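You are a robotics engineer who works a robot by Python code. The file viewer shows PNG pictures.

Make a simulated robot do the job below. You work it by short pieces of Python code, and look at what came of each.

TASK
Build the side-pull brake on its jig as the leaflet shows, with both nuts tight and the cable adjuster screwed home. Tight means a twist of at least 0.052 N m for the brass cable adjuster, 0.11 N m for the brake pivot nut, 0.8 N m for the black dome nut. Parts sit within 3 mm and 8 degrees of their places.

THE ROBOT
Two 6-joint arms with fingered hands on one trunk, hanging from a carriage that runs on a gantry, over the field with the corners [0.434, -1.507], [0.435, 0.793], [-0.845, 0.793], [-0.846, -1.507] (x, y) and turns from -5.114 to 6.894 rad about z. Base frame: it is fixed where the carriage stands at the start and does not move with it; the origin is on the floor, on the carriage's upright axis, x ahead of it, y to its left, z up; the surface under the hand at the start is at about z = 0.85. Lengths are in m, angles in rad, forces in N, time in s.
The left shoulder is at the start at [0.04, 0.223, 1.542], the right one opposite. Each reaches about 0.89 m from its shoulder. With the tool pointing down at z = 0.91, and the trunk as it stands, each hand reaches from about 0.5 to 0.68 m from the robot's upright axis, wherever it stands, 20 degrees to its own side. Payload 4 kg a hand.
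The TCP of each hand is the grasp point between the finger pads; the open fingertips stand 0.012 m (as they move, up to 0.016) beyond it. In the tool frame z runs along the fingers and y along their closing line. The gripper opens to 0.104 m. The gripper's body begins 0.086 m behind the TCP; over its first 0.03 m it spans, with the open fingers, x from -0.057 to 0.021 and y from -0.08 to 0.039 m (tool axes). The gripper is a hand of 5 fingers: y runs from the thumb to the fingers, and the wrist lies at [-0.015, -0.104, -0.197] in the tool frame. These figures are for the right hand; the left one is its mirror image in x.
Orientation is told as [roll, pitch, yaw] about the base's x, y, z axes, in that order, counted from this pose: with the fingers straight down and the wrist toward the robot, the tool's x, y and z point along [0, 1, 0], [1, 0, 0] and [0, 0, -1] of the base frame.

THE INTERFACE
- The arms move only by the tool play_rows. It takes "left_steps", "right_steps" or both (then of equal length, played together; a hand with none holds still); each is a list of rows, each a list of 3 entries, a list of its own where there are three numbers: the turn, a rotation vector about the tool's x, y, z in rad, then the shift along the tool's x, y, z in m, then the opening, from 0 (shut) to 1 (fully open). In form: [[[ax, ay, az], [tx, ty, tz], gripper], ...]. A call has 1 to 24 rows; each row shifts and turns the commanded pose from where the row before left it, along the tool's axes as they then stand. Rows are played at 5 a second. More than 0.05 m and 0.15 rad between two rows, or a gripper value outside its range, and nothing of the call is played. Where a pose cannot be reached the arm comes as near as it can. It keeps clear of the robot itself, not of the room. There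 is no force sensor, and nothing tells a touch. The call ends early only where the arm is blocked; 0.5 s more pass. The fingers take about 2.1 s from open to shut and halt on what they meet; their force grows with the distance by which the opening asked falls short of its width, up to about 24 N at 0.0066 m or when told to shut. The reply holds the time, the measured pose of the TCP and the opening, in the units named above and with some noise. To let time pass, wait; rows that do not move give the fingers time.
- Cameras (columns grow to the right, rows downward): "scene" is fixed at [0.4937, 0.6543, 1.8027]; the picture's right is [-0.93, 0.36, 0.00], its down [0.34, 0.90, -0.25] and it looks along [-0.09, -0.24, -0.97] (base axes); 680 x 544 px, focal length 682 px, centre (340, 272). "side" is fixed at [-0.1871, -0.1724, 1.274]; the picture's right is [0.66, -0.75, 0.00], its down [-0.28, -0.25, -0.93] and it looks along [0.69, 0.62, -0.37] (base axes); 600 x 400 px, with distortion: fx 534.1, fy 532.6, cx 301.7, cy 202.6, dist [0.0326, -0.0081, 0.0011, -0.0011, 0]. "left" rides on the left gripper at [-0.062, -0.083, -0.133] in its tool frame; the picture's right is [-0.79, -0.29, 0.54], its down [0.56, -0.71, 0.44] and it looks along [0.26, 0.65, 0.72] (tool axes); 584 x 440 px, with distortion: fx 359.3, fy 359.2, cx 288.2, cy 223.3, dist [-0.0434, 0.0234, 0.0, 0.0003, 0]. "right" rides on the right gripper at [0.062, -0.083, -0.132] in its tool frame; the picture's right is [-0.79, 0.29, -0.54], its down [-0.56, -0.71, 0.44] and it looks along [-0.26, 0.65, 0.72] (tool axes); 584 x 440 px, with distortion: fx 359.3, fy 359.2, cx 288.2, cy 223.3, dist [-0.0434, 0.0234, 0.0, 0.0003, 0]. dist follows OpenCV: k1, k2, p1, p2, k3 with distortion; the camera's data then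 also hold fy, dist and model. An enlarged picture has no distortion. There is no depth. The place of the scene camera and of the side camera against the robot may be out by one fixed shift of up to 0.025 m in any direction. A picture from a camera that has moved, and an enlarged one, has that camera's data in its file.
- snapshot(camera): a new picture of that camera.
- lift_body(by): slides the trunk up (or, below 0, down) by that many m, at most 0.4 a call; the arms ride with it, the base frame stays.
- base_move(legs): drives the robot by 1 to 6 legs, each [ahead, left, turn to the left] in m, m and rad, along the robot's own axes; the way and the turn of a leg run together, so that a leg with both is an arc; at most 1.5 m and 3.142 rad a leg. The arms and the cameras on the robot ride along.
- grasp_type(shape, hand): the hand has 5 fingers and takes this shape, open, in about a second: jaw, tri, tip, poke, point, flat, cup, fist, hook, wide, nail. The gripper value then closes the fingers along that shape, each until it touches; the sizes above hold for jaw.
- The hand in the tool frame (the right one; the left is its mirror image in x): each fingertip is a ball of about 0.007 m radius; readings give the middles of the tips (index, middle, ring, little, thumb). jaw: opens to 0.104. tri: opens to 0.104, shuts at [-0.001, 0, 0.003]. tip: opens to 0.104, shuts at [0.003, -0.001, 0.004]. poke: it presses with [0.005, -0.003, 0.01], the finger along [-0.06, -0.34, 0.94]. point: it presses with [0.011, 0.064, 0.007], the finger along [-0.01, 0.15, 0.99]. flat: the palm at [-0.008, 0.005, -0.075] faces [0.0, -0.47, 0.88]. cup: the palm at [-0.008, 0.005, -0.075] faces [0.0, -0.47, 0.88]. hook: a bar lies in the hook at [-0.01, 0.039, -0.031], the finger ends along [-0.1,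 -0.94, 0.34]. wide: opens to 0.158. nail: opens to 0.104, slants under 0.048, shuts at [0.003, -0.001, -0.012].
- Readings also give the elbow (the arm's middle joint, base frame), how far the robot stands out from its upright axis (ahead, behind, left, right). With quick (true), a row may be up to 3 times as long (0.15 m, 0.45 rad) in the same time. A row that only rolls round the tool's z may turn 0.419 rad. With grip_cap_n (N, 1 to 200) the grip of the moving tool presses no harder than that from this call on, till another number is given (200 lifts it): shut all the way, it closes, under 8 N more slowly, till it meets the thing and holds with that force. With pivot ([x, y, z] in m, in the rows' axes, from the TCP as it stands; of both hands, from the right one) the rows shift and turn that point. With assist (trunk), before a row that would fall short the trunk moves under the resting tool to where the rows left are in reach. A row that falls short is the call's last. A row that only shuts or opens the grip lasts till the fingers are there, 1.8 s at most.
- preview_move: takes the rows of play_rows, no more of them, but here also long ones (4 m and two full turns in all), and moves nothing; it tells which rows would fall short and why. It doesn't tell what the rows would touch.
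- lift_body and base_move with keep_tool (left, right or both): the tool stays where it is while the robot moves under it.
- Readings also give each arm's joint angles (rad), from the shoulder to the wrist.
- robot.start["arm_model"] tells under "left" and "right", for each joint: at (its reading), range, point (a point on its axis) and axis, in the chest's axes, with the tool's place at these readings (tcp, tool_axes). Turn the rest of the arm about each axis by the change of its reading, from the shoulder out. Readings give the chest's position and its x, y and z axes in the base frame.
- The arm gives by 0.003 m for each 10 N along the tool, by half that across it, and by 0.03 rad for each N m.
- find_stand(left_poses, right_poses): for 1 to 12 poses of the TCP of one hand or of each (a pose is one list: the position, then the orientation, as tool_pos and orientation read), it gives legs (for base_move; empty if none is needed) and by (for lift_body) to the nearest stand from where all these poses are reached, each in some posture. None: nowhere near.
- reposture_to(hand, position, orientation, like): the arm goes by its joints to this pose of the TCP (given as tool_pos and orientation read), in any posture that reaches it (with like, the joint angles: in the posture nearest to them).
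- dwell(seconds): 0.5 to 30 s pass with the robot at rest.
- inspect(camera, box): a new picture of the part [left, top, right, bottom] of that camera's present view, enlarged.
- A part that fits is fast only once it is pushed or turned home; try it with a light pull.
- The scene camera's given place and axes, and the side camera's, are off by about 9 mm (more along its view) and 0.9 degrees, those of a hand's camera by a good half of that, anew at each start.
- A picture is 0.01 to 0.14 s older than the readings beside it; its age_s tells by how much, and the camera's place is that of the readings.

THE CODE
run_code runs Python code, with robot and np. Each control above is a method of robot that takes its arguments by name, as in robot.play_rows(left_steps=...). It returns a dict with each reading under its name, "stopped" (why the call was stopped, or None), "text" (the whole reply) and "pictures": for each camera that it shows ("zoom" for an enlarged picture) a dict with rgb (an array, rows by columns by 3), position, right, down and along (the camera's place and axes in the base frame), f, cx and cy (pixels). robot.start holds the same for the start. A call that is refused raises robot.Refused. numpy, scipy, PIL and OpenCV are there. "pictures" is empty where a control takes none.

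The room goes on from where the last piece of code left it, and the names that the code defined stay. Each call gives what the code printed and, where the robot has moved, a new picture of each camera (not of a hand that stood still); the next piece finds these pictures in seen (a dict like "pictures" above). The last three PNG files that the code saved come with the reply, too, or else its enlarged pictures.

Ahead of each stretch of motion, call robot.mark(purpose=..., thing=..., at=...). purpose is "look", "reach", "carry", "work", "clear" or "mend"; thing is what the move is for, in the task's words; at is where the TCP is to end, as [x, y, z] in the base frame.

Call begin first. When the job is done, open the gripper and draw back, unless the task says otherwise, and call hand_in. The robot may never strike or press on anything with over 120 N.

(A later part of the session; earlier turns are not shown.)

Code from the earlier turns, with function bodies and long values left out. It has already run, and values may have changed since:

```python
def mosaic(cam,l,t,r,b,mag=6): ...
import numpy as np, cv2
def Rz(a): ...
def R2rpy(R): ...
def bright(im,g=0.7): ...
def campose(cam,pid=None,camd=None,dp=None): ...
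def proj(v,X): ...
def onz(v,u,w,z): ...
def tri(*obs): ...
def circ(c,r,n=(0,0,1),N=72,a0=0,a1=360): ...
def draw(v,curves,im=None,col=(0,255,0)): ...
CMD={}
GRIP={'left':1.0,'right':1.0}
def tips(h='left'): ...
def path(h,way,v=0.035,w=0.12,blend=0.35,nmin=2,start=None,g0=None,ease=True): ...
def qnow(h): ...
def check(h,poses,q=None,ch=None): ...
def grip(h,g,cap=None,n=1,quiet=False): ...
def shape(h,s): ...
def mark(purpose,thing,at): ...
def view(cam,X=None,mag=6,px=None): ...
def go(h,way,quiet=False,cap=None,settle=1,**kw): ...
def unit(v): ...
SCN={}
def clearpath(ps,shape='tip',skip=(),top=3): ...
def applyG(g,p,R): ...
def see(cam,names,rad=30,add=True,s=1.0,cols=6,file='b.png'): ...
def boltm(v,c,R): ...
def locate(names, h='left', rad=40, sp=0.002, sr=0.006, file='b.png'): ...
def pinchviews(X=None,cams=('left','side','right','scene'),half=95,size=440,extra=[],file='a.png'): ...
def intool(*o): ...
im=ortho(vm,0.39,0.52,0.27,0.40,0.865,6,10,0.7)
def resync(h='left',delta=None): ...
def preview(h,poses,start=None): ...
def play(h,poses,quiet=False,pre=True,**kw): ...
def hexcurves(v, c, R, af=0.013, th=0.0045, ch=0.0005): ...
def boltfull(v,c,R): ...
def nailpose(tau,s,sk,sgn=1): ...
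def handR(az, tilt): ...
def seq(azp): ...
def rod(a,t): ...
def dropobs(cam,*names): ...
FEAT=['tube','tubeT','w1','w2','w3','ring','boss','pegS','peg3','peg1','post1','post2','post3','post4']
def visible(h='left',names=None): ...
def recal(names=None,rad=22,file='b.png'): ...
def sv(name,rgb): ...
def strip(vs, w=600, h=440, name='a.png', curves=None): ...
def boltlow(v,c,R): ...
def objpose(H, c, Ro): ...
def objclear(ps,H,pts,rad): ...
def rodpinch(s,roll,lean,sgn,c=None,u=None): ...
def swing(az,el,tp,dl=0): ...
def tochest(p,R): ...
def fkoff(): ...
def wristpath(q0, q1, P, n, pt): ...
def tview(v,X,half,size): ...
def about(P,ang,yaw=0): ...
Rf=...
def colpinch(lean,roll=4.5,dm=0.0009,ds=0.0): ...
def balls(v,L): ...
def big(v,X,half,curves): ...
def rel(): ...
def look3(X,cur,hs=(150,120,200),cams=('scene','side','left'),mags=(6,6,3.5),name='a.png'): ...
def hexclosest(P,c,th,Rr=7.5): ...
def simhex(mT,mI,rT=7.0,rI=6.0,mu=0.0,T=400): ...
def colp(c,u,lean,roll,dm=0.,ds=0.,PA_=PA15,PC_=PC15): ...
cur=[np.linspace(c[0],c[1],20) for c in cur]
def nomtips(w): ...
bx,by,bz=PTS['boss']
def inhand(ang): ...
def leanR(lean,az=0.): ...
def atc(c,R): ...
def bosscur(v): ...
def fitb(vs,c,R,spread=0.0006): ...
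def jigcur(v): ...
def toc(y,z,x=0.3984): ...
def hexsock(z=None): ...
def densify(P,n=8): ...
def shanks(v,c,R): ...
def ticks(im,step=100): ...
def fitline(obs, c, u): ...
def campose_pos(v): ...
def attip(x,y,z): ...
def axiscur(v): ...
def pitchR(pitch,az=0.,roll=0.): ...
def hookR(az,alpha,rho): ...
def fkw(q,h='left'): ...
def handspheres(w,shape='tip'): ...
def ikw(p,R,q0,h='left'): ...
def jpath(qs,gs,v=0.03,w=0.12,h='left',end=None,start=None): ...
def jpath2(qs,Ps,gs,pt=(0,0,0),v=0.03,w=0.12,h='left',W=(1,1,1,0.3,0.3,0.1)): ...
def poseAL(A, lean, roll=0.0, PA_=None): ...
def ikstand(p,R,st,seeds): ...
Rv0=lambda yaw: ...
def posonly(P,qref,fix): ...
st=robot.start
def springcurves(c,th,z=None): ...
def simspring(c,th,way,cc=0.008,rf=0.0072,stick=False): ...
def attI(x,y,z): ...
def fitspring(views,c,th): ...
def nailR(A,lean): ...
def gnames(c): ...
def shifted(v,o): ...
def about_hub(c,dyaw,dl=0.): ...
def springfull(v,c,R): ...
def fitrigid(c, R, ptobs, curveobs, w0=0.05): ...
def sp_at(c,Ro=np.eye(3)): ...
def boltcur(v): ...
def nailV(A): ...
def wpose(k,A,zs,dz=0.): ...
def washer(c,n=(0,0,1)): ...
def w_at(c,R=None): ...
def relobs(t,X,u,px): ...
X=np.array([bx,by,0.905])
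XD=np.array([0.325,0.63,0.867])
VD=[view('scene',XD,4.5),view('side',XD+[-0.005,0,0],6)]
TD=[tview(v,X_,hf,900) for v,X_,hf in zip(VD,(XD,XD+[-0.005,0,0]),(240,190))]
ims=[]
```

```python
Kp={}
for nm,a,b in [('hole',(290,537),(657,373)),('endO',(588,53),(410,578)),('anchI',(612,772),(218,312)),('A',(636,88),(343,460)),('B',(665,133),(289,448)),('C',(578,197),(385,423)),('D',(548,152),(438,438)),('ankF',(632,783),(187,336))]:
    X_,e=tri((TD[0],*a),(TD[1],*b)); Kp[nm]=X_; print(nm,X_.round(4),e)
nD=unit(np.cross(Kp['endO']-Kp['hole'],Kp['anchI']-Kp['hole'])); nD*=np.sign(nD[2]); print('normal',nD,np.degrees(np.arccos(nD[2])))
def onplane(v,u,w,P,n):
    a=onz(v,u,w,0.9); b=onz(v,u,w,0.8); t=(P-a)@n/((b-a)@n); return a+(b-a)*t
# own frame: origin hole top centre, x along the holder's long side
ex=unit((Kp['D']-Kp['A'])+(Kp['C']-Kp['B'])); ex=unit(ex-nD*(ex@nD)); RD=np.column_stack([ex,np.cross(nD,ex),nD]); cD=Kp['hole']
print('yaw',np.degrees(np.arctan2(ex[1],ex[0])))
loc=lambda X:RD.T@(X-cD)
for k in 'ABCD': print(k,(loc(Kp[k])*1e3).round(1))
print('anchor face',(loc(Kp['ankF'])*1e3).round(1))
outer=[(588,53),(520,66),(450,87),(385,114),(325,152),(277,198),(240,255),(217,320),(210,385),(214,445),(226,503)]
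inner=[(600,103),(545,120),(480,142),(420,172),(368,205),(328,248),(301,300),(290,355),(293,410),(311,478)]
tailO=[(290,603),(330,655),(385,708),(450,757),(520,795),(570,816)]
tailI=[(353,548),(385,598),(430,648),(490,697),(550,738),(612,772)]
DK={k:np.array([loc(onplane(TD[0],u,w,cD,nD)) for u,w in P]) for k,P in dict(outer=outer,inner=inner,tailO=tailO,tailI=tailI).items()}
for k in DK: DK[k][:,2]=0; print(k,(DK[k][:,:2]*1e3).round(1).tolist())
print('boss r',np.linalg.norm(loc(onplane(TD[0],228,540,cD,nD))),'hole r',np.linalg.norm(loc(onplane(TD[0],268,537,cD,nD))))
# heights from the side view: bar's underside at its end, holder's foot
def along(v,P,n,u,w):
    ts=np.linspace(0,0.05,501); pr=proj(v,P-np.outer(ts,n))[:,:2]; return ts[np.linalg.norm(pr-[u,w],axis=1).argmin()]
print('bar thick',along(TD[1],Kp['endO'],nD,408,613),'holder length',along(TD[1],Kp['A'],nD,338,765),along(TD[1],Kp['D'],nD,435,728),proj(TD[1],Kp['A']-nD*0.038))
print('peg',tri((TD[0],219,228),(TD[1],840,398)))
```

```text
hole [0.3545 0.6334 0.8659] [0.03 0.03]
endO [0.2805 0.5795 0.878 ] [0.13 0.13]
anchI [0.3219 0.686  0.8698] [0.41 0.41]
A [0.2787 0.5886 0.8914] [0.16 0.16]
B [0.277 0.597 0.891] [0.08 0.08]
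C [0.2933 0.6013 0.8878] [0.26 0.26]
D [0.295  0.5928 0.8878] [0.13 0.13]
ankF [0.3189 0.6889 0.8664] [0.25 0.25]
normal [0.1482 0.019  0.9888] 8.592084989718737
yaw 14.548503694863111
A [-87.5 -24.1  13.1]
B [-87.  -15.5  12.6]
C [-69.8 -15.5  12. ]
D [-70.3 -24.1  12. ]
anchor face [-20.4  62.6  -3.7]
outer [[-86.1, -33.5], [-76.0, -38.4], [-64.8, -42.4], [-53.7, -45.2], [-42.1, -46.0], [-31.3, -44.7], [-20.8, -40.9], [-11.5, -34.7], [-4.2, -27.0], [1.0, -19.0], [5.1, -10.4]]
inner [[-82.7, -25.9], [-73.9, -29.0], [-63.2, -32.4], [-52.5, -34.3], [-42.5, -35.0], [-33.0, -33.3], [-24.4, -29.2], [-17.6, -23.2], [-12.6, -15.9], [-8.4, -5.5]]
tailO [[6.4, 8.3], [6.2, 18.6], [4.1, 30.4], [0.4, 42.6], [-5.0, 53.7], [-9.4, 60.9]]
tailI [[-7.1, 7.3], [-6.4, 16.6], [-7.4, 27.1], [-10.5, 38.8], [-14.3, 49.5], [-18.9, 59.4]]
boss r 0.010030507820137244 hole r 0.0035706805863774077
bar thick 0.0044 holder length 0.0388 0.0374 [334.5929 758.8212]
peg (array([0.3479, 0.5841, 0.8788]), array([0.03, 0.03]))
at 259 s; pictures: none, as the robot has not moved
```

```python
import inspect as _i, time
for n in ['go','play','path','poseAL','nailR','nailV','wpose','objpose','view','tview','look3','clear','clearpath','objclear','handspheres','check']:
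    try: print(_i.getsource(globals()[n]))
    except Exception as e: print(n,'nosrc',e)
for k,v in SCN.items(): print(k,v)
r=robot.snapshot(camera='scene'); sv('s.png',r['pictures']['scene']['rgb'])
r=robot.snapshot(camera='side'); sv('s2.png',r['pictures']['side']['rgb'])
r=robot.snapshot(camera='left'); sv('s3.png',r['pictures']['left']['rgb'])
```

```text
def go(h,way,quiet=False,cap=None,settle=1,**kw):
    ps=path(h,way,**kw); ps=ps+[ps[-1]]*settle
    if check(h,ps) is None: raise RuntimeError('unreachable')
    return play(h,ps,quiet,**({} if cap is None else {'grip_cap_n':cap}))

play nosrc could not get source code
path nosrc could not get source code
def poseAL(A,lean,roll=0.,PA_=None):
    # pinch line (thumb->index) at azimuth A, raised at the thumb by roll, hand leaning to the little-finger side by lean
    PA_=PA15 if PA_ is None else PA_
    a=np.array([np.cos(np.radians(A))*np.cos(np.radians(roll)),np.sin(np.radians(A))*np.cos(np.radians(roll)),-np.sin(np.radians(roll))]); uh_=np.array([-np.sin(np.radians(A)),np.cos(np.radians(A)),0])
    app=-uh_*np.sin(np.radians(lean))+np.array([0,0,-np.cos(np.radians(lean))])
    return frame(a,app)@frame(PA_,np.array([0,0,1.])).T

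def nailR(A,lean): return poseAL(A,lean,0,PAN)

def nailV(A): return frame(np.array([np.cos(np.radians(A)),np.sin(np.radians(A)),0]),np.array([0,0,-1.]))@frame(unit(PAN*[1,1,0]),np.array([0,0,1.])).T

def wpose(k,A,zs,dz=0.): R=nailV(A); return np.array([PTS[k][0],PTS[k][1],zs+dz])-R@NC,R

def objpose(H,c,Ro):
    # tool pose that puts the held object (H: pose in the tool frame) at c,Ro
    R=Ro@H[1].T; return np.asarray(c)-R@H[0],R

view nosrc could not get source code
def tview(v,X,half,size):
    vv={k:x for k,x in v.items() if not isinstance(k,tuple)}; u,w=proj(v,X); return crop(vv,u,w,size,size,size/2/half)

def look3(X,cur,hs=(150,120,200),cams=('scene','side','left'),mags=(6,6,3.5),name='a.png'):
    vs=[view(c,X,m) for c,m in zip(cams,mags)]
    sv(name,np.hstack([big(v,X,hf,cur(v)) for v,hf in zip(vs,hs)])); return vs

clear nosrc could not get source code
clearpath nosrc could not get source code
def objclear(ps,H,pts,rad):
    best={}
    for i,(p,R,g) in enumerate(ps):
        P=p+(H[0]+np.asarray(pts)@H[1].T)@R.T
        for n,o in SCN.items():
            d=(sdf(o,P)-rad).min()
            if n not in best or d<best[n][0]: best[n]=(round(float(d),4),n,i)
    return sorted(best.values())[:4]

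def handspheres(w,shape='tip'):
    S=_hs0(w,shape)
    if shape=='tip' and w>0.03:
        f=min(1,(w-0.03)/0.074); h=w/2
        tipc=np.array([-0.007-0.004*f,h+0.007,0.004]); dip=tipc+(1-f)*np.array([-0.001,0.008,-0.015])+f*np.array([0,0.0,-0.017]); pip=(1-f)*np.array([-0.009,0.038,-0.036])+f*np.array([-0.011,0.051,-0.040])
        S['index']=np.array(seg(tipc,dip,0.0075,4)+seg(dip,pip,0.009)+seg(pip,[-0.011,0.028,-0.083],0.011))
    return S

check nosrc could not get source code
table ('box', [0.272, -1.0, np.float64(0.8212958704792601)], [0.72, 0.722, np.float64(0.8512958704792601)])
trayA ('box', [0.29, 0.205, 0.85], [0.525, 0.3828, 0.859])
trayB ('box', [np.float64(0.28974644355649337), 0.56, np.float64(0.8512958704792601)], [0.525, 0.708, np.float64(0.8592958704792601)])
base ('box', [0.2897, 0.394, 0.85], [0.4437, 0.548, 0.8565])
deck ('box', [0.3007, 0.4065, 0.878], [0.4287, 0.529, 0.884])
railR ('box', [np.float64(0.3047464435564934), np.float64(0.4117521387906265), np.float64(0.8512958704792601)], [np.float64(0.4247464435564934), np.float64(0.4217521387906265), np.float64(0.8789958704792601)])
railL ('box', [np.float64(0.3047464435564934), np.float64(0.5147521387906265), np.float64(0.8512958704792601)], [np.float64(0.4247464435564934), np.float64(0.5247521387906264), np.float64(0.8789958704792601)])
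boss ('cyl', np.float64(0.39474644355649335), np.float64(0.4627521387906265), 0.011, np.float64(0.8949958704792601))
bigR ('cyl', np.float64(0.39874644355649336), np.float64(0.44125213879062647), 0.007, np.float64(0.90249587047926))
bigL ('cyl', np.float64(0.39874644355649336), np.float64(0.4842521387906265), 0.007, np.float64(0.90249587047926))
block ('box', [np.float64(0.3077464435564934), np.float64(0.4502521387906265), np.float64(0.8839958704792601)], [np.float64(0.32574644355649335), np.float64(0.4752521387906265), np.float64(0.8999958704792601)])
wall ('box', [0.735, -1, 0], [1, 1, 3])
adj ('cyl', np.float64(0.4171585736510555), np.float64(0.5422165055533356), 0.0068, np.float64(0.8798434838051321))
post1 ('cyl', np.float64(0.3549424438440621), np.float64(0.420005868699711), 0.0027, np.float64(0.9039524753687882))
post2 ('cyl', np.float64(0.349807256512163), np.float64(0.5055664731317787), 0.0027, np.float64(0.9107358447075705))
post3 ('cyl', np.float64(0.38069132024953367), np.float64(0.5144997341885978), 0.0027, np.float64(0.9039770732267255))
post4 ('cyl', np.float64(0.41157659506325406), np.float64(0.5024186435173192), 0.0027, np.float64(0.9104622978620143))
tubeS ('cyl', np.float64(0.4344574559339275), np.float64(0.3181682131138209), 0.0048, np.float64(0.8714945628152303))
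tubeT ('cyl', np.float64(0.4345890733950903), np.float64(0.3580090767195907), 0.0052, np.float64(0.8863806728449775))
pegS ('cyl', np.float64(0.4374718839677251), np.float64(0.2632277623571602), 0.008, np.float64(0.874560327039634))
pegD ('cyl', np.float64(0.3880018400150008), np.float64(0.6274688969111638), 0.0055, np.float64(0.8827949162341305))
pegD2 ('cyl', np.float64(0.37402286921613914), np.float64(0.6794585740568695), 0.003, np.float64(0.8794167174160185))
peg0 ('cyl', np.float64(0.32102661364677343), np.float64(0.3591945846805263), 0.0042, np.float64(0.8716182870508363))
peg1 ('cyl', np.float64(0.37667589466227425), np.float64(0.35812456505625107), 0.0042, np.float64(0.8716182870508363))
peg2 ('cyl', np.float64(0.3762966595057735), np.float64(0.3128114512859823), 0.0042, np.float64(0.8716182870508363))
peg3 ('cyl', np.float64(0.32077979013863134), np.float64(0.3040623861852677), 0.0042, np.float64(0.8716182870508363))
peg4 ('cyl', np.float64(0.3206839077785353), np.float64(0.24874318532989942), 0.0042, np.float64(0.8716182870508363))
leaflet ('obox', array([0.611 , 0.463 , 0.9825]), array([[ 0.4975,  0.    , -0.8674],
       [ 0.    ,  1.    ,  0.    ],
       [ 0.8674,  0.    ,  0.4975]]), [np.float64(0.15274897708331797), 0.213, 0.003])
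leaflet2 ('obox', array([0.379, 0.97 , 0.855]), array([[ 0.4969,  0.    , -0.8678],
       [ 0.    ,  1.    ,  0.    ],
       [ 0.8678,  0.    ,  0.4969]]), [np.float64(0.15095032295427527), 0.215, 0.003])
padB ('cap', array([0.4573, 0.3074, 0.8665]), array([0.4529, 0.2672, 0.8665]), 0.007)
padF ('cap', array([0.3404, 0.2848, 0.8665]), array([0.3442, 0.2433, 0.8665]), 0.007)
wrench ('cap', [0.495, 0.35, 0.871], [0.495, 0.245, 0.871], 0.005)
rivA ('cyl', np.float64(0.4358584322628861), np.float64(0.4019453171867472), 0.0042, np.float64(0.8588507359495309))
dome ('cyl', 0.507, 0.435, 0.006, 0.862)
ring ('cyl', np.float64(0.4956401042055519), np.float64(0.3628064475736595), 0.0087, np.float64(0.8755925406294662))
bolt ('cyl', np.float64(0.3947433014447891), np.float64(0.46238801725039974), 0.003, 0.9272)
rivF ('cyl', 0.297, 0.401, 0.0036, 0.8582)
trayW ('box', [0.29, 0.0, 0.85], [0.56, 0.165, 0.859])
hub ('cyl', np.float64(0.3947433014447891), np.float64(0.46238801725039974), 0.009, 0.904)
at 259 s; pictures: s.png, s2.png, s3.png
```

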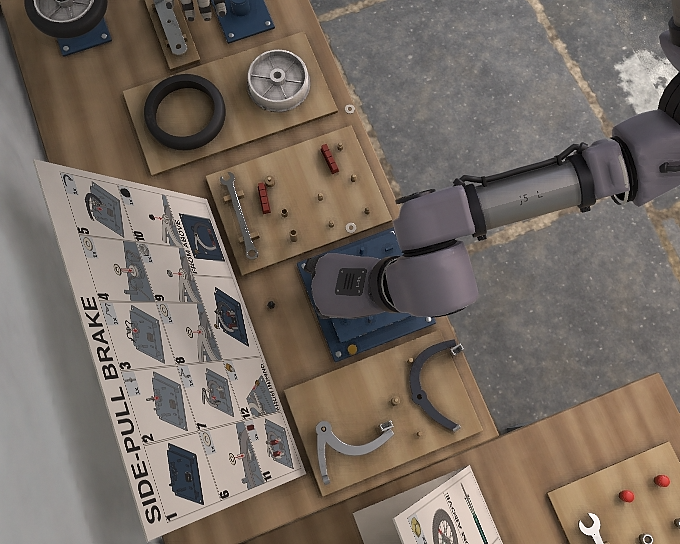

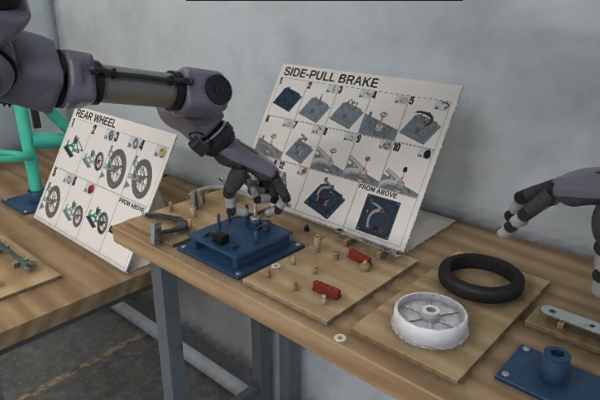

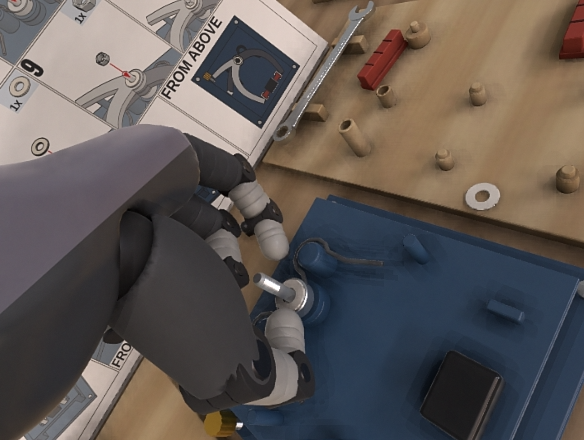

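```python
from PIL import Image
import cv2
def zoom(cam,box):
    return robot.inspect(camera=cam,box=box)['pictures']['zoom']
v=zoom('scene',[55,165,135,245]); a=np.rot90(v['rgb'],-1)
v2=zoom('left',[195,15,315,135]); 
v3=zoom('scene',[395,330,485,440]); 
print(a.shape,v2['rgb'].shape,v3['rgb'].shape)
sv('a.png',bright(np.ascontiguousarray(a))); sv('b.png',bright(v2['rgb'])); sv('c.png',bright(v3['rgb']))
```

```text
(680, 544, 3) (443, 584, 3) (544, 680, 3)
at 259 s; pictures: a.png, b.png, c.png
```

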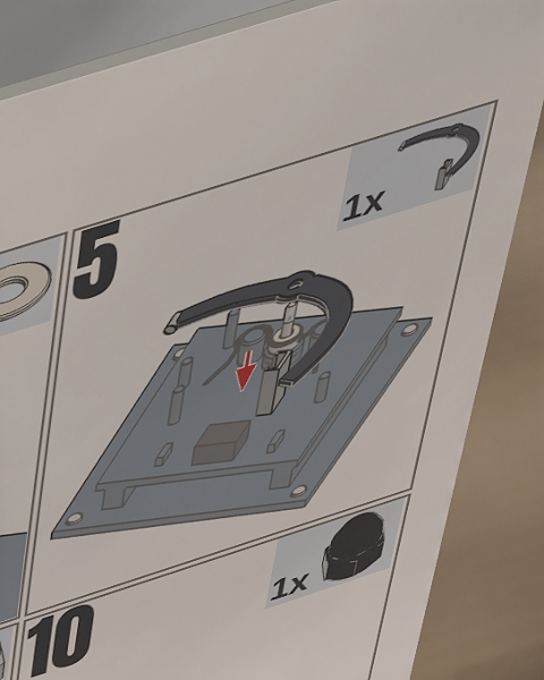

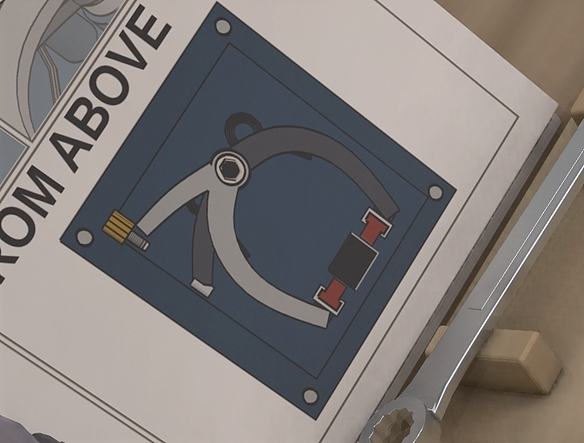

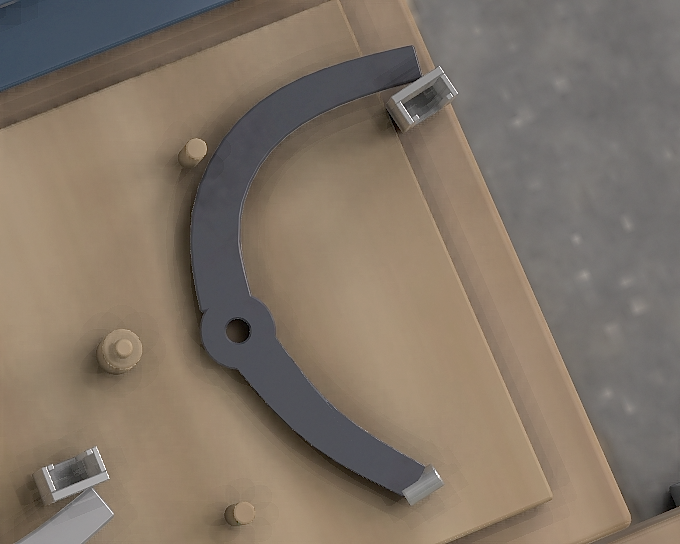

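```python
v2=zoom('left',[190,10,320,140]); 
sv('b.png',ticks(bright(v2['rgb']),50) if False else bright(v2['rgb']))
vL=view('left',np.array([0.345,0.43,0.89]),2.2)
im=bright(vL['rgb'])
def rect(x0,x1,y0,y1,z): return np.array([[x0,y0,z],[x1,y0,z],[x1,y1,z],[x0,y1,z],[x0,y0,z]])
cur=[rect(0.3007,0.4287,0.4065,0.529,0.884),rect(0.308,0.326,0.4503,0.4753,0.90)]
Rf=np.eye(3); cF=np.array([bx,by,0.9087])
for k in ['outer','inner']: cur.append(cF+DK[k]@Rf.T)
cur.append(cF+rect(-0.0875,-0.070,-0.0241,-0.0155,-0.0247))
sv('a.png',draw(vL,cur,im))
print(vL['rgb'].shape)
```

```text
Traceback (most recent call last):
  File "code192", line 3, in <module>
    vL=view('left',np.array([0.345,0.43,0.89]),2.2)
TypeError: zoom() takes 2 positional arguments but 4 were given
at 259 s; pictures: b.png
```

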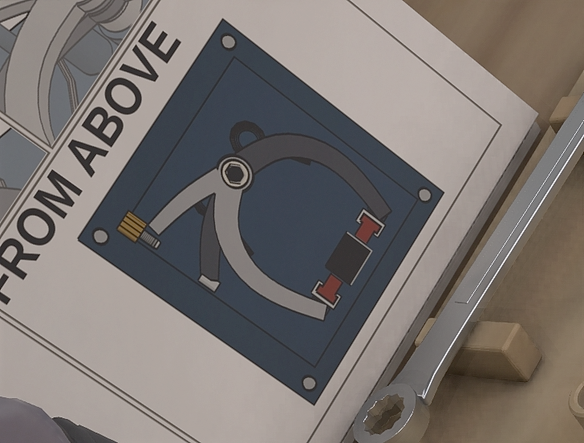

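```python
import dis,io,types
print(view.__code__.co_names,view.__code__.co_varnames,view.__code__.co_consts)
s=io.StringIO(); dis.dis(view,file=s); print(s.getvalue()[:3500])
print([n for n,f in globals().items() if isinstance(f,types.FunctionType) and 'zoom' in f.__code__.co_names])
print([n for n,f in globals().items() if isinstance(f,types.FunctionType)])
```

```text
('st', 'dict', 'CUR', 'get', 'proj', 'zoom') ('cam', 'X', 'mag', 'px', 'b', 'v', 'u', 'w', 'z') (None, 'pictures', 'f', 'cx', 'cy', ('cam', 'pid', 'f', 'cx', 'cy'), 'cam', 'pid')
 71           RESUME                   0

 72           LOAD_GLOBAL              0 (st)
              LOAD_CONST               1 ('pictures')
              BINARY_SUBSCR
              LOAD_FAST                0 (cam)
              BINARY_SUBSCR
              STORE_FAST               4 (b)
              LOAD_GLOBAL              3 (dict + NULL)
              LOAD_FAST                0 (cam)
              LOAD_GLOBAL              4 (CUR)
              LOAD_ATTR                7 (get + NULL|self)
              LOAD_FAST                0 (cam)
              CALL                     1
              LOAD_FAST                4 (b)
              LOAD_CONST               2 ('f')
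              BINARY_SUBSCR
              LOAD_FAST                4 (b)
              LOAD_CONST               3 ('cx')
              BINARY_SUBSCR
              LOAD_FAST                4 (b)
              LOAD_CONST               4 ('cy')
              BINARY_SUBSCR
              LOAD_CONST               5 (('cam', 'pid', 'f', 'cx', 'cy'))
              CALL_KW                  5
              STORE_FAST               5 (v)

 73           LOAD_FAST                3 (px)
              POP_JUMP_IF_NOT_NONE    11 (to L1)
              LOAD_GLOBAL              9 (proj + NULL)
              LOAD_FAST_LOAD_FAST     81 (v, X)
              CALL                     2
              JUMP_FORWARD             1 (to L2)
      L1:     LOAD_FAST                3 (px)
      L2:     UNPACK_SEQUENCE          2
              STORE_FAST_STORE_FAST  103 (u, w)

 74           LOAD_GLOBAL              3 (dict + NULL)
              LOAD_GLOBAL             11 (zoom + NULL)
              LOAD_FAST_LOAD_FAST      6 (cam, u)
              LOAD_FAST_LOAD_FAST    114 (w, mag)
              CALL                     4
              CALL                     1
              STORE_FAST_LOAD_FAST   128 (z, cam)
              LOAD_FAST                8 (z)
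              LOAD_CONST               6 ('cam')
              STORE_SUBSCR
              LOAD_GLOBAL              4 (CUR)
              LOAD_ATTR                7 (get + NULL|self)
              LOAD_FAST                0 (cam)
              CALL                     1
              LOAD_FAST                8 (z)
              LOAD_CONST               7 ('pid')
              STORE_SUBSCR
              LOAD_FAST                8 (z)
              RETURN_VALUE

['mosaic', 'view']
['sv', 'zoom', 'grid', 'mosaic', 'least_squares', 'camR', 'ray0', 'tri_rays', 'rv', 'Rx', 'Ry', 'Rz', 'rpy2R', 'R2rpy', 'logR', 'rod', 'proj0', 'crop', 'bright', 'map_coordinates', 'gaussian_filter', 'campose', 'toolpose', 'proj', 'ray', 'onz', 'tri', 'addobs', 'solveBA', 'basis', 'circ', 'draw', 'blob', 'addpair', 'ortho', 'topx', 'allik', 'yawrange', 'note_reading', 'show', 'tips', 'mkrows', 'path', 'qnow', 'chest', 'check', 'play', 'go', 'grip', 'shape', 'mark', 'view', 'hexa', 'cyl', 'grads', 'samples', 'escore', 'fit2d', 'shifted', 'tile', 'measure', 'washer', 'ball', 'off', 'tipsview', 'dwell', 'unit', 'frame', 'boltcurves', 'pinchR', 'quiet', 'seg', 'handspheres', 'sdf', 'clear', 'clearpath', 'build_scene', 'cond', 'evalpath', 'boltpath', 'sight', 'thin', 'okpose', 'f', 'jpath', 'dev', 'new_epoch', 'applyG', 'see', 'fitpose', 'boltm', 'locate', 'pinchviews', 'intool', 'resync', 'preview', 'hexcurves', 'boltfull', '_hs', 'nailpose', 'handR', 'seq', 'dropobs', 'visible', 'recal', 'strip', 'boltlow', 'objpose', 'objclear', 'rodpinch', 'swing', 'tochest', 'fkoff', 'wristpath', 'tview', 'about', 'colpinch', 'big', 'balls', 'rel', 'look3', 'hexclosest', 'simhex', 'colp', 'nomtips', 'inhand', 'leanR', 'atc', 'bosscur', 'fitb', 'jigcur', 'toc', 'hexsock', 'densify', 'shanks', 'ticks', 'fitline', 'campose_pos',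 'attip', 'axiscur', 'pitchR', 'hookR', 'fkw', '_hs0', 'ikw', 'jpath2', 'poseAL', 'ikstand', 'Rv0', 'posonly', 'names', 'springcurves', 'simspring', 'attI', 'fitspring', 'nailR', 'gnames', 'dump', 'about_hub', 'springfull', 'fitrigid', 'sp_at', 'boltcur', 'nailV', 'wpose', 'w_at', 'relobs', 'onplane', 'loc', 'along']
at 259 s; pictures: none, as the robot has not moved
```

```python
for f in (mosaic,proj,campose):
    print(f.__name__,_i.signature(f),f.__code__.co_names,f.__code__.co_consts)
def zoom(cam,u,w,mag):
    H_,W_=st['pictures'][cam]['rgb'].shape[:2]
    bw,bh=W_/mag,H_/mag
    l=min(max(u-bw/2,0),W_-bw); t=min(max(w-bh/2,0),H_-bh)
    box=[int(round(l)),int(round(t)),int(round(l+bw)),int(round(t+bh))]
    return robot.inspect(camera=cam,box=box)['pictures']['zoom']
def rect(x0,x1,y0,y1,z): return np.array([[x0,y0,z],[x1,y0,z],[x1,y1,z],[x0,y1,z],[x0,y0,z]])
vL=view('left',np.array([0.345,0.43,0.89]),2.2)
print({k:(x if k!='rgb' else x.shape) for k,x in vL.items()})
cur=[rect(0.3007,0.4287,0.4065,0.529,0.884),rect(0.308,0.326,0.4503,0.4753,0.90)]
cF=np.array([bx,by,0.9087])
for k in ['outer','inner']: cur.append(cF+DK[k])
cur.append(cF+rect(-0.0875,-0.070,-0.0241,-0.0155,-0.0247))
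sv('a.png',draw(vL,[densify(c) if len(c)<6 else c for c in cur],bright(vL['rgb'])))
```

```text
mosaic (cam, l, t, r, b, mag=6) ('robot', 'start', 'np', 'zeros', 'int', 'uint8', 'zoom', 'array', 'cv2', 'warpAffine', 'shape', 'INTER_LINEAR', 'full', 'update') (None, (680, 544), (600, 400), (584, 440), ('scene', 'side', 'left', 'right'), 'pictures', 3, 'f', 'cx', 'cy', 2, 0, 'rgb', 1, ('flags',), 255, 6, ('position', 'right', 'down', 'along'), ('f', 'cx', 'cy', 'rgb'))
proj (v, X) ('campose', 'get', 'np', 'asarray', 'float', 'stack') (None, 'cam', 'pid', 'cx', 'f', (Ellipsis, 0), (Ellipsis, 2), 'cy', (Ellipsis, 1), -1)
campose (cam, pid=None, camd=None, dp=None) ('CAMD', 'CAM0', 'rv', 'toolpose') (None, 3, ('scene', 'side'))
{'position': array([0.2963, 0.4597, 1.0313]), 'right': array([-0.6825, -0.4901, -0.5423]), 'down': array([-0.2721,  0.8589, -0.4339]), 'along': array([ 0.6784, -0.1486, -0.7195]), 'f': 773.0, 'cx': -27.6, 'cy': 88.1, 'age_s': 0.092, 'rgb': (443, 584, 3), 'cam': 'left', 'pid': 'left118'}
at 259 s; pictures: a.png
```

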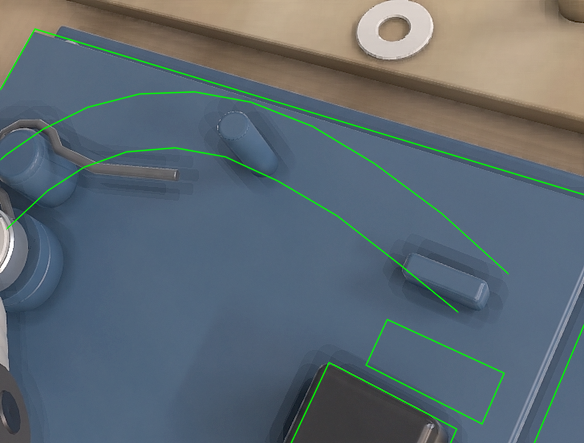

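```python
z=robot.inspect(camera='left',box=[190,10,320,140])['pictures']['zoom']
src=np.float32([[443,193],[314,405],[223,18],[78,239]])
S=5000
def mp(x,y): return [(0.553-y)*S,(0.449-x)*S]
dst=np.float32([mp(0.2897,0.393),mp(0.2897,0.548),mp(0.4437,0.393),mp(0.4437,0.548)])
Hm=cv2.getPerspectiveTransform(src,dst)
im=cv2.warpPerspective(bright(z['rgb'],0.6),Hm,(830,830),flags=cv2.INTER_CUBIC)
LEAF=im.copy()
def pl(P,col=(0,255,0)):
    cv2.polylines(im,[np.int32([mp(p[0],p[1]) for p in P])],False,col,1)
for k in ['outer','inner','tailO','tailI']: pl(cF+DK[k])
pl(cF+rect(-0.0875,-0.070,-0.0241,-0.0155,0)); pl(rect(0.3007,0.4287,0.4065,0.529,0),(255,255,0)); pl(rect(0.308,0.326,0.4503,0.4753,0),(255,255,0)); pl(circ(cF,np.array([0,0,1.]),0.003) if False else cF+0.003*np.array([[np.cos(t),np.sin(t),0] for t in np.linspace(0,6.3,20)]))
sv('a.png',im)
Xs=onz(vL,447,280,0.888); print(Xs, onz(vL,177,174,0.900))
vs=look3(Xs,lambda v:[],hs=(100,100,120),cams=('right','side','left'),mags=(6,6,5),name='b.png')
```

```text
[0.3184 0.4288 0.888 ] [0.3634 0.4318 0.9   ]
at 259 s; pictures: a.png, b.png
```

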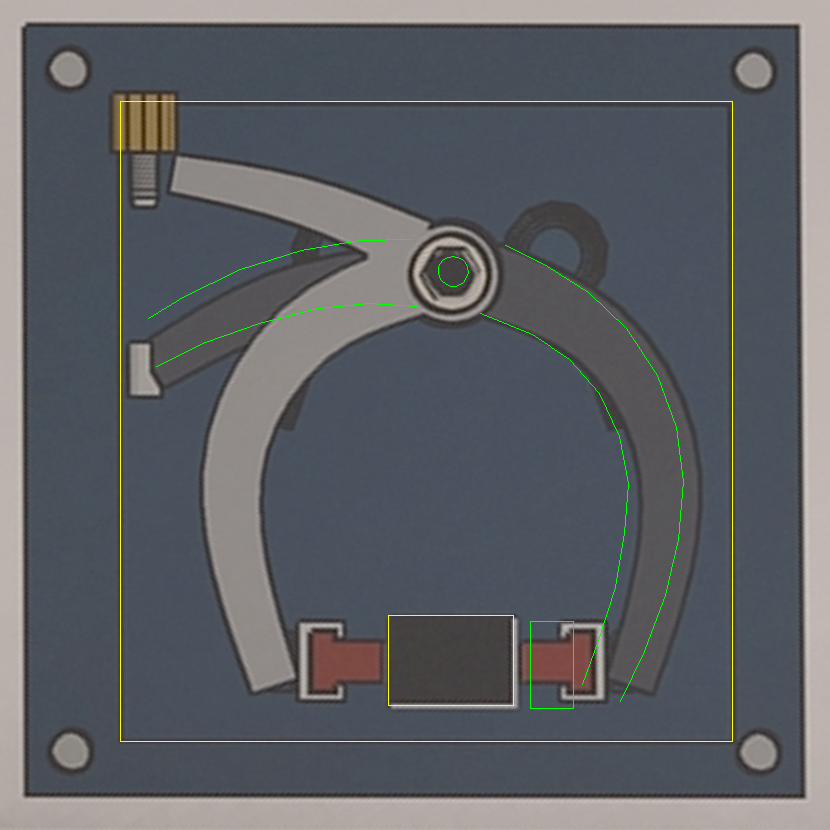

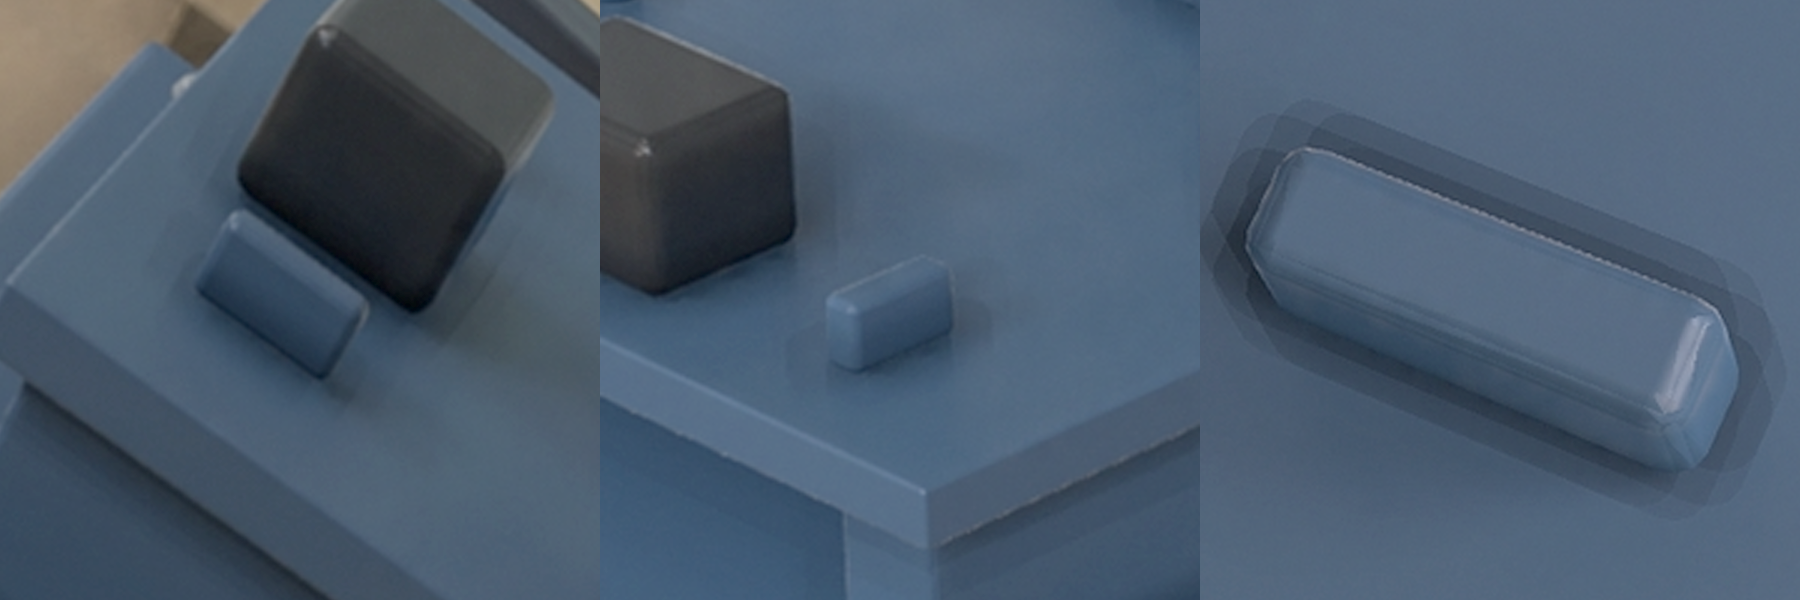

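```python
def lf(px,z=0.): px=np.array(px,float); return np.c_[-(px[:,1]-273)/5000,-(px[:,0]-452)/5000,np.full(len(px),z)]
DM={'outer':lf([(500,243),(550,260),(600,292),(640,330),(672,378),(693,430),(702,485),(698,545),(685,605),(667,660),(655,695),(610,679)]),
    'inner':lf([(610,679),(622,635),(634,580),(641,520),(640,470),(628,425),(603,385),(565,350),(525,328),(485,315)]),
    'tailO':lf([(410,247),(365,255),(300,270),(240,293),(190,320),(153,343)]),'tailI':lf([(250,340),(200,365),(163,388)]),
    'htop':rect(-0.0856,-0.0696,-0.0308,-0.022,0.0125),'hbot':rect(-0.0856,-0.0696,-0.0308,-0.022,-0.0245),
    'hole':0.0033*np.array([[np.cos(t),np.sin(t),0] for t in np.linspace(0,2*np.pi,25)]),'boss':0.0098*np.array([[np.cos(t),np.sin(t),0] for t in np.linspace(0,2*np.pi,40)])}
def dcur(c,R,keys=None): return [c+(densify(P) if len(P)<6 else P)@R.T for k,P in DM.items() if keys is None or k in keys]
RD2=RD@Rz(np.radians(-4.5))
Xc=cD+RD2@np.array([-0.04,0,0])
vS=view('scene',Xc,5); vD=view('side',Xc,6)
sv('a.png',cv2.resize(draw(vS,dcur(cD,RD2),bright(vS['rgb'])),None,fx=1.6,fy=1.6)); sv('b.png',cv2.resize(draw(vD,dcur(cD,RD2),bright(vD['rgb'])),None,fx=2,fy=2))
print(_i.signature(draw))
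```

```text
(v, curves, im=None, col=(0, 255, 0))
at 259 s; pictures: a.png, b.png
```

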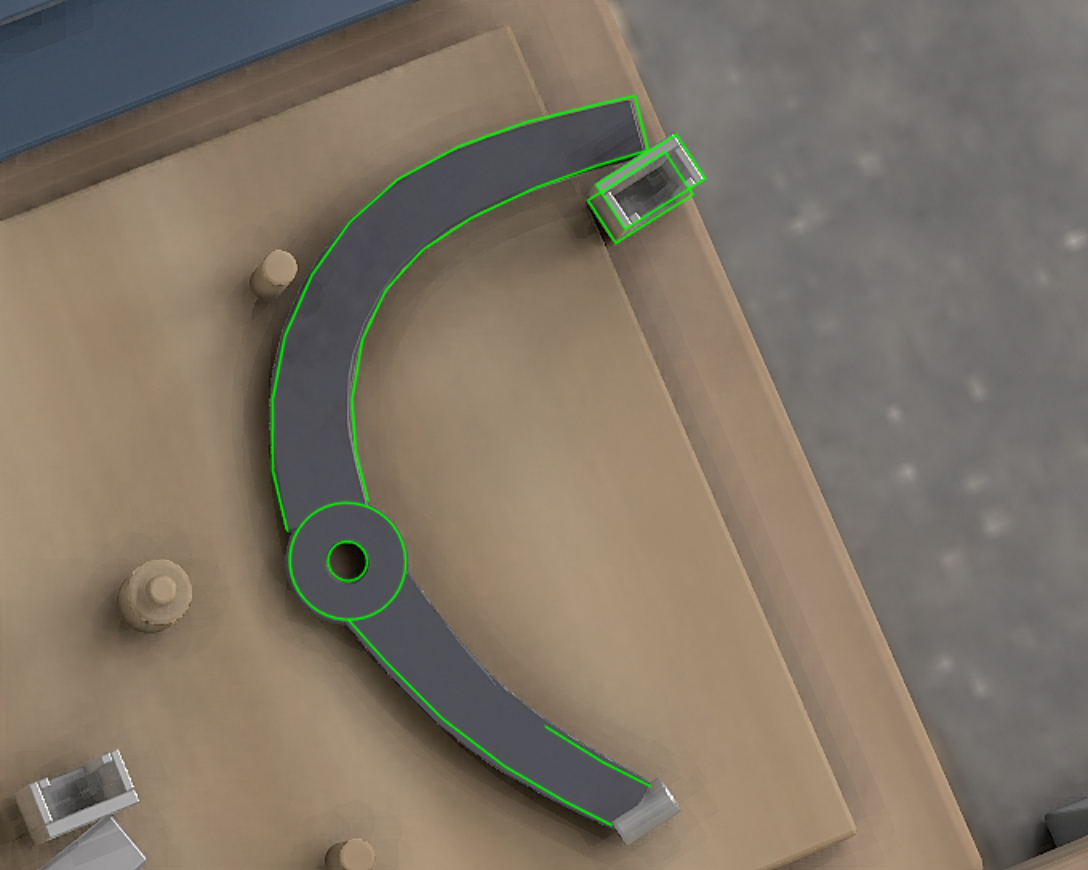

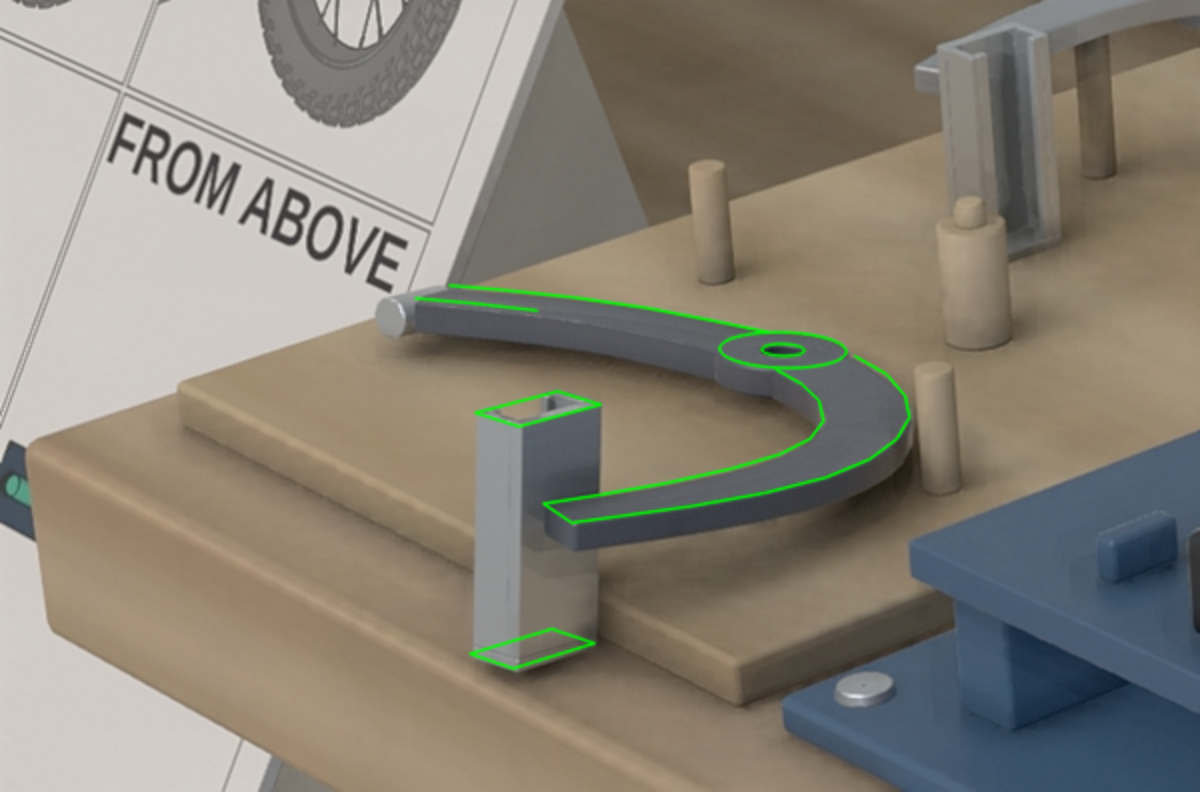

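```python
def Rv(A): a=np.array([np.cos(np.radians(A)),np.sin(np.radians(A)),0]); z=np.array([0,0,-1.]); return np.c_[np.cross(a,z),a,z]
print(R2rpy(Rv(-97)), np.linalg.det(Rv(-97)))
gD=np.array([-0.053,-0.0432,-0.0025]); RgD=Rv(-97)
pS=cD+RD2@(gD+np.array([0,0,0.004])); RS=RD2@RgD
pT=cF+gD+np.array([0,0,0.004])
p0,R0_=CMD['left']
way=[(p0+[0,0,0.04],R0_,0.25),(np.array([0.36,0.52,0.955]),Rv(-65),0.25),(pS+[0,0,0.055],RS,0.25)]
ps=path('left',way); q=check('left',ps); print(len(ps),q)
ps2=path('left',way+[(pS,RS,0.3),(pS+[0,0,0.075],RS,0.3),(pT+[0,0,0.035],RgD,0.3),(pT,RgD,0.3)]); print(check('left',ps2))
print(clearpath(ps,'nail'))
print(qnow('left') if True else '')
q1=ikw(pS,RS,qnow('left')); print(q1); print(ikw(pT,RgD,qnow('left')))
print(pS,pT)
```

```text
[ 0.     0.    -1.693] 1.0
12 (array([[-0.3767,  0.805 ,  1.8265,  1.1075, -0.8089, -0.6036],
       [-0.4178,  0.8863,  1.8914,  1.1236, -0.7795, -0.5292],
       [-0.445 ,  0.982 ,  1.8908,  1.2642, -0.7532, -0.6336],
       [-0.4536,  1.0575,  1.8563,  1.4376, -0.7584, -0.8157],
       [-0.4518,  1.1151,  1.8138,  1.5916, -0.7931, -0.9994],
       [-0.44  ,  1.1536,  1.7661,  1.7116, -0.8553, -1.17  ],
       [-0.4092,  1.1625,  1.7049,  1.7853, -0.957 , -1.3197],
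       [-0.3527,  1.1371,  1.624 ,  1.8052, -1.1014, -1.4461],
       [-0.2734,  1.0865,  1.5234,  1.7762, -1.2742, -1.5567],
       [-0.187 ,  1.0314,  1.4154,  1.7167, -1.4443, -1.6645],
       [-0.1201,  0.9903,  1.3306,  1.6555, -1.564 , -1.7491],
       [-0.0882,  0.9713,  1.2896,  1.6221, -1.617 , -1.7907]]), np.float64(0.3901441696676864))
(array([[-0.3783,  0.8081,  1.8294,  1.1078, -0.8079, -0.6003],
       [-0.4222,  0.8966,  1.8962,  1.1302, -0.7755, -0.5272],
       [-0.4473,  0.9967,  1.8852,  1.296 , -0.7521, -0.6656],
       [-0.4541,  1.0746,  1.8457,  1.4811, -0.7647, -0.865 ],
       [-0.4487,  1.1307,  1.7975,  1.6381, -0.8121, -1.0613],
       [-0.4298,  1.162 ,  1.7417,  1.7504, -0.8939, -1.2383],
       [-0.3828,  1.1531,  1.6652,  1.8023, -1.0278, -1.3884],
       [-0.3062,  1.108 ,  1.5645,  1.7923, -1.2052, -1.5144],
       [-0.2138,  1.0483,  1.449 ,  1.7376, -1.3934, -1.6312],
       [-0.118 ,  0.9869,  1.3275,  1.652 , -1.5645, -1.7506],
       [-0.0286,  0.8986,  1.1963,  1.5345, -1.6395, -1.8483],
       [ 0.0305,  0.8381,  1.0962,  1.4561, -1.6509, -1.9115],
       [-0.0414,  0.9133,  1.2172,  1.5527, -1.6356, -1.8352],
       [-0.1238,  1.007 ,  1.3458,  1.6648, -1.5941, -1.7614],
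       [-0.1904,  1.0398,  1.4757,  1.7023, -1.5301, -1.7061],
       [-0.229 ,  1.0229,  1.5968,  1.6756, -1.4813, -1.6554],
       [-0.2462,  0.9837,  1.7015,  1.621 , -1.4594, -1.6066],
       [-0.2471,  0.9212,  1.7916,  1.5446, -1.4657, -1.5622],
       [-0.2347,  0.835 ,  1.8577,  1.4524, -1.4993, -1.5336],
       [-0.2109,  0.7559,  1.8048,  1.3821, -1.5298, -1.5808],
       [-0.1983,  0.7214,  1.7681,  1.3513, -1.5396, -1.6107]]), np.float64(0.3562042990275005))
[(6.1, 'thumb', 'bolt', 0), (11.9, 'thumb', 'hub', 0), (12.8, 'index', 'bolt', 0)]
[-0.367  0.775  1.801  1.098 -0.817 -0.632]
[ 0.0604  0.8118  1.0437  1.4198 -1.6533 -1.9444]
[-0.1983  0.7214  1.7681  1.3513 -1.5396 -1.6107]
[0.3106 0.5818 0.875 ] [0.3417 0.4192 0.9102]
at 259 s; pictures: none, as the robot has not moved
```

```python
mark('clear','washer',p0+[0,0,0.04])
way=[(p0+[0,0,0.012],R0_,0.25),(p0+[0,0,0.042],R0_,0.25)]
r=go('left',way,settle=0,v=0.02)
mark('reach','dark arm',pS)
r=go('left',[(np.array([0.36,0.52,0.955]),Rv(-62),0.5),(pS+RD2[:,2]*0.05,RS,0.8)],settle=0)
r=shape('left','tri')
print(r['text'] if isinstance(r,dict) else r)
print(tips('left'))
```

```text
left119 t 260.6 cmd [0.4008 0.4634 0.9408] rpy [ -0.1   0.2 -34.2] w 0.0267 | read-cmd [-1.4  0.5  1. ] fk-cmd [-0.4 -0.5 -0.1] rot [1. 3. 1.] 
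left120 t 263.1 cmd [0.318  0.5827 0.9244] rpy [ -8.7  -0.9 -87.3] w 0.0699 | read-cmd [-1.9  1.2  1.6] fk-cmd [-1.4 -0.5 -0.6] rot [-4.  1. -6.] 
time_s: 264.2
left_tool_pos: [0.3163, 0.5836, 0.9259]
left_orientation: [-0.15, -0.013, -1.523]
left_width: 0.1003
left_shape: tri
left_fingertips: [[-0.0115, 0.0577, 0.0036], [0.0104, 0.0518, 0.0051], [0.0262, -0.0069, -0.0549], [0.0429, -0.0096, -0.0622], [-0.0002, -0.0587, 0.0016]]
left_joint angles: [-0.044, 0.939, 0.0, 1.25, 1.58, -1.646, -1.808]
left_elbow: [0.1017, 0.5354, 1.2373]
right_tool_pos: [0.4239, -0.0012, 0.9774]
right_orientation: [-0.027, -0.284, 1.427]
right_width: 0.1038
right_shape: jaw
right_fingertips: [[0.0112, 0.0577, 0.0025], [-0.0098, 0.0583, 0.0038], [-0.0308, 0.0591, 0.0002], [-0.0547, 0.0553, -0.0176], [-0.0003, -0.0592, 0.0024]]
right_joint angles: [-0.051, 0.044, 0.0, 1.695, -2.183, 1.456, 1.716]
right_elbow: [0.1069, -0.2025, 1.1016]
trunk travel left (down, up): [-0.615, 0.185]
robot x, y, heading: [0.046, 0.0337, 0.017]
stands out: [0.446, 0.094, 0.704, 0.29]
chest position: [0.0487, 0.0345, 1.4424]
chest axes: [[0.9998, 0.0209, 0.0], [-0.0209, 0.9998, 0.0], [0.0, 0.0, 1.0]]
[[-0.0115  0.0577  0.0036]
 [ 0.0104  0.0518  0.0051]
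 [ 0.0262 -0.0069 -0.0549]
 [ 0.0429 -0.0096 -0.0622]
 [-0.0002 -0.0587  0.0016]]
at 264 s; pictures: scene, left, side
```

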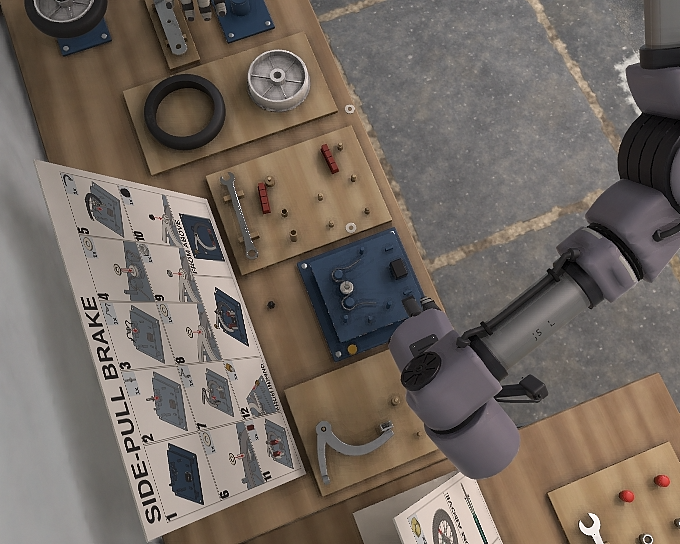

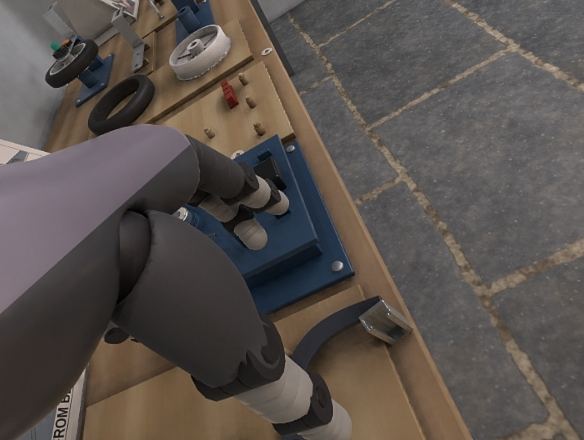

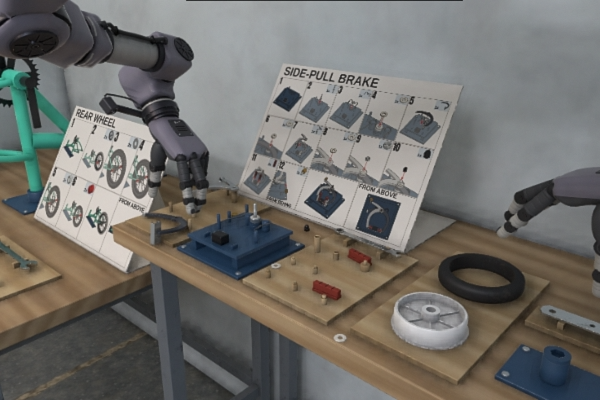

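```python
print(GRIP,CMD['left'][0])
GRIP['left']=1.0
n_=RD2[:,2]
r=go('left',[(pS+n_*0.04,RS,0.45),(pS+n_*0.018,RS,0.27)],v=0.006,settle=1)
T=np.mean([tips('left')]+[np.array(robot.snapshot(camera='side').get('left_fingertips',tips('left'))) for _ in range(3)],0); print(T)
Xg=cD+RD2@gD
def tipsw(h='left',T=None):
    p,R=CMD[h]; T=tips(h) if T is None else T; return p+np.asarray(T)@R.T
Tw=tipsw(T=T)
print((Tw-cD)@RD2*1000)
vs=look3(Xg+[0,0,0.008],lambda v:dcur(cD,RD2)+balls(v,[(Tw[0],0.007),(Tw[1],0.007),(Tw[4],0.008)]),hs=(170,170,200),cams=('right','side','left'),mags=(6,6,3),name='a.png')
```

```text
{'left': 1.0, 'right': 1.0} [0.318  0.5827 0.9244]
left122 t 267.2 cmd [0.3132 0.5821 0.8928] rpy [ -8.6  -0.7 -87.3] w 0.0278 | read-cmd [-2.3  0.5 -0.5] fk-cmd [-0.7 -0.9 -0.7] rot [-2.  0. -5.] 
[[-0.0071  0.0209  0.0033]
 [ 0.0098  0.0207  0.0035]
 [ 0.0262 -0.0069 -0.0549]
 [ 0.0429 -0.0096 -0.0622]
 [ 0.0003 -0.022   0.0029]]
[[-62.5941 -63.0789  16.2   ]
 [-45.7957 -64.94    16.    ]
 [-26.1544 -39.5444  74.4   ]
 [ -9.2498 -38.8998  81.7   ]
 [-50.0211 -21.4005  16.6   ]]
at 267 s; pictures: scene, left, side, a.png
```

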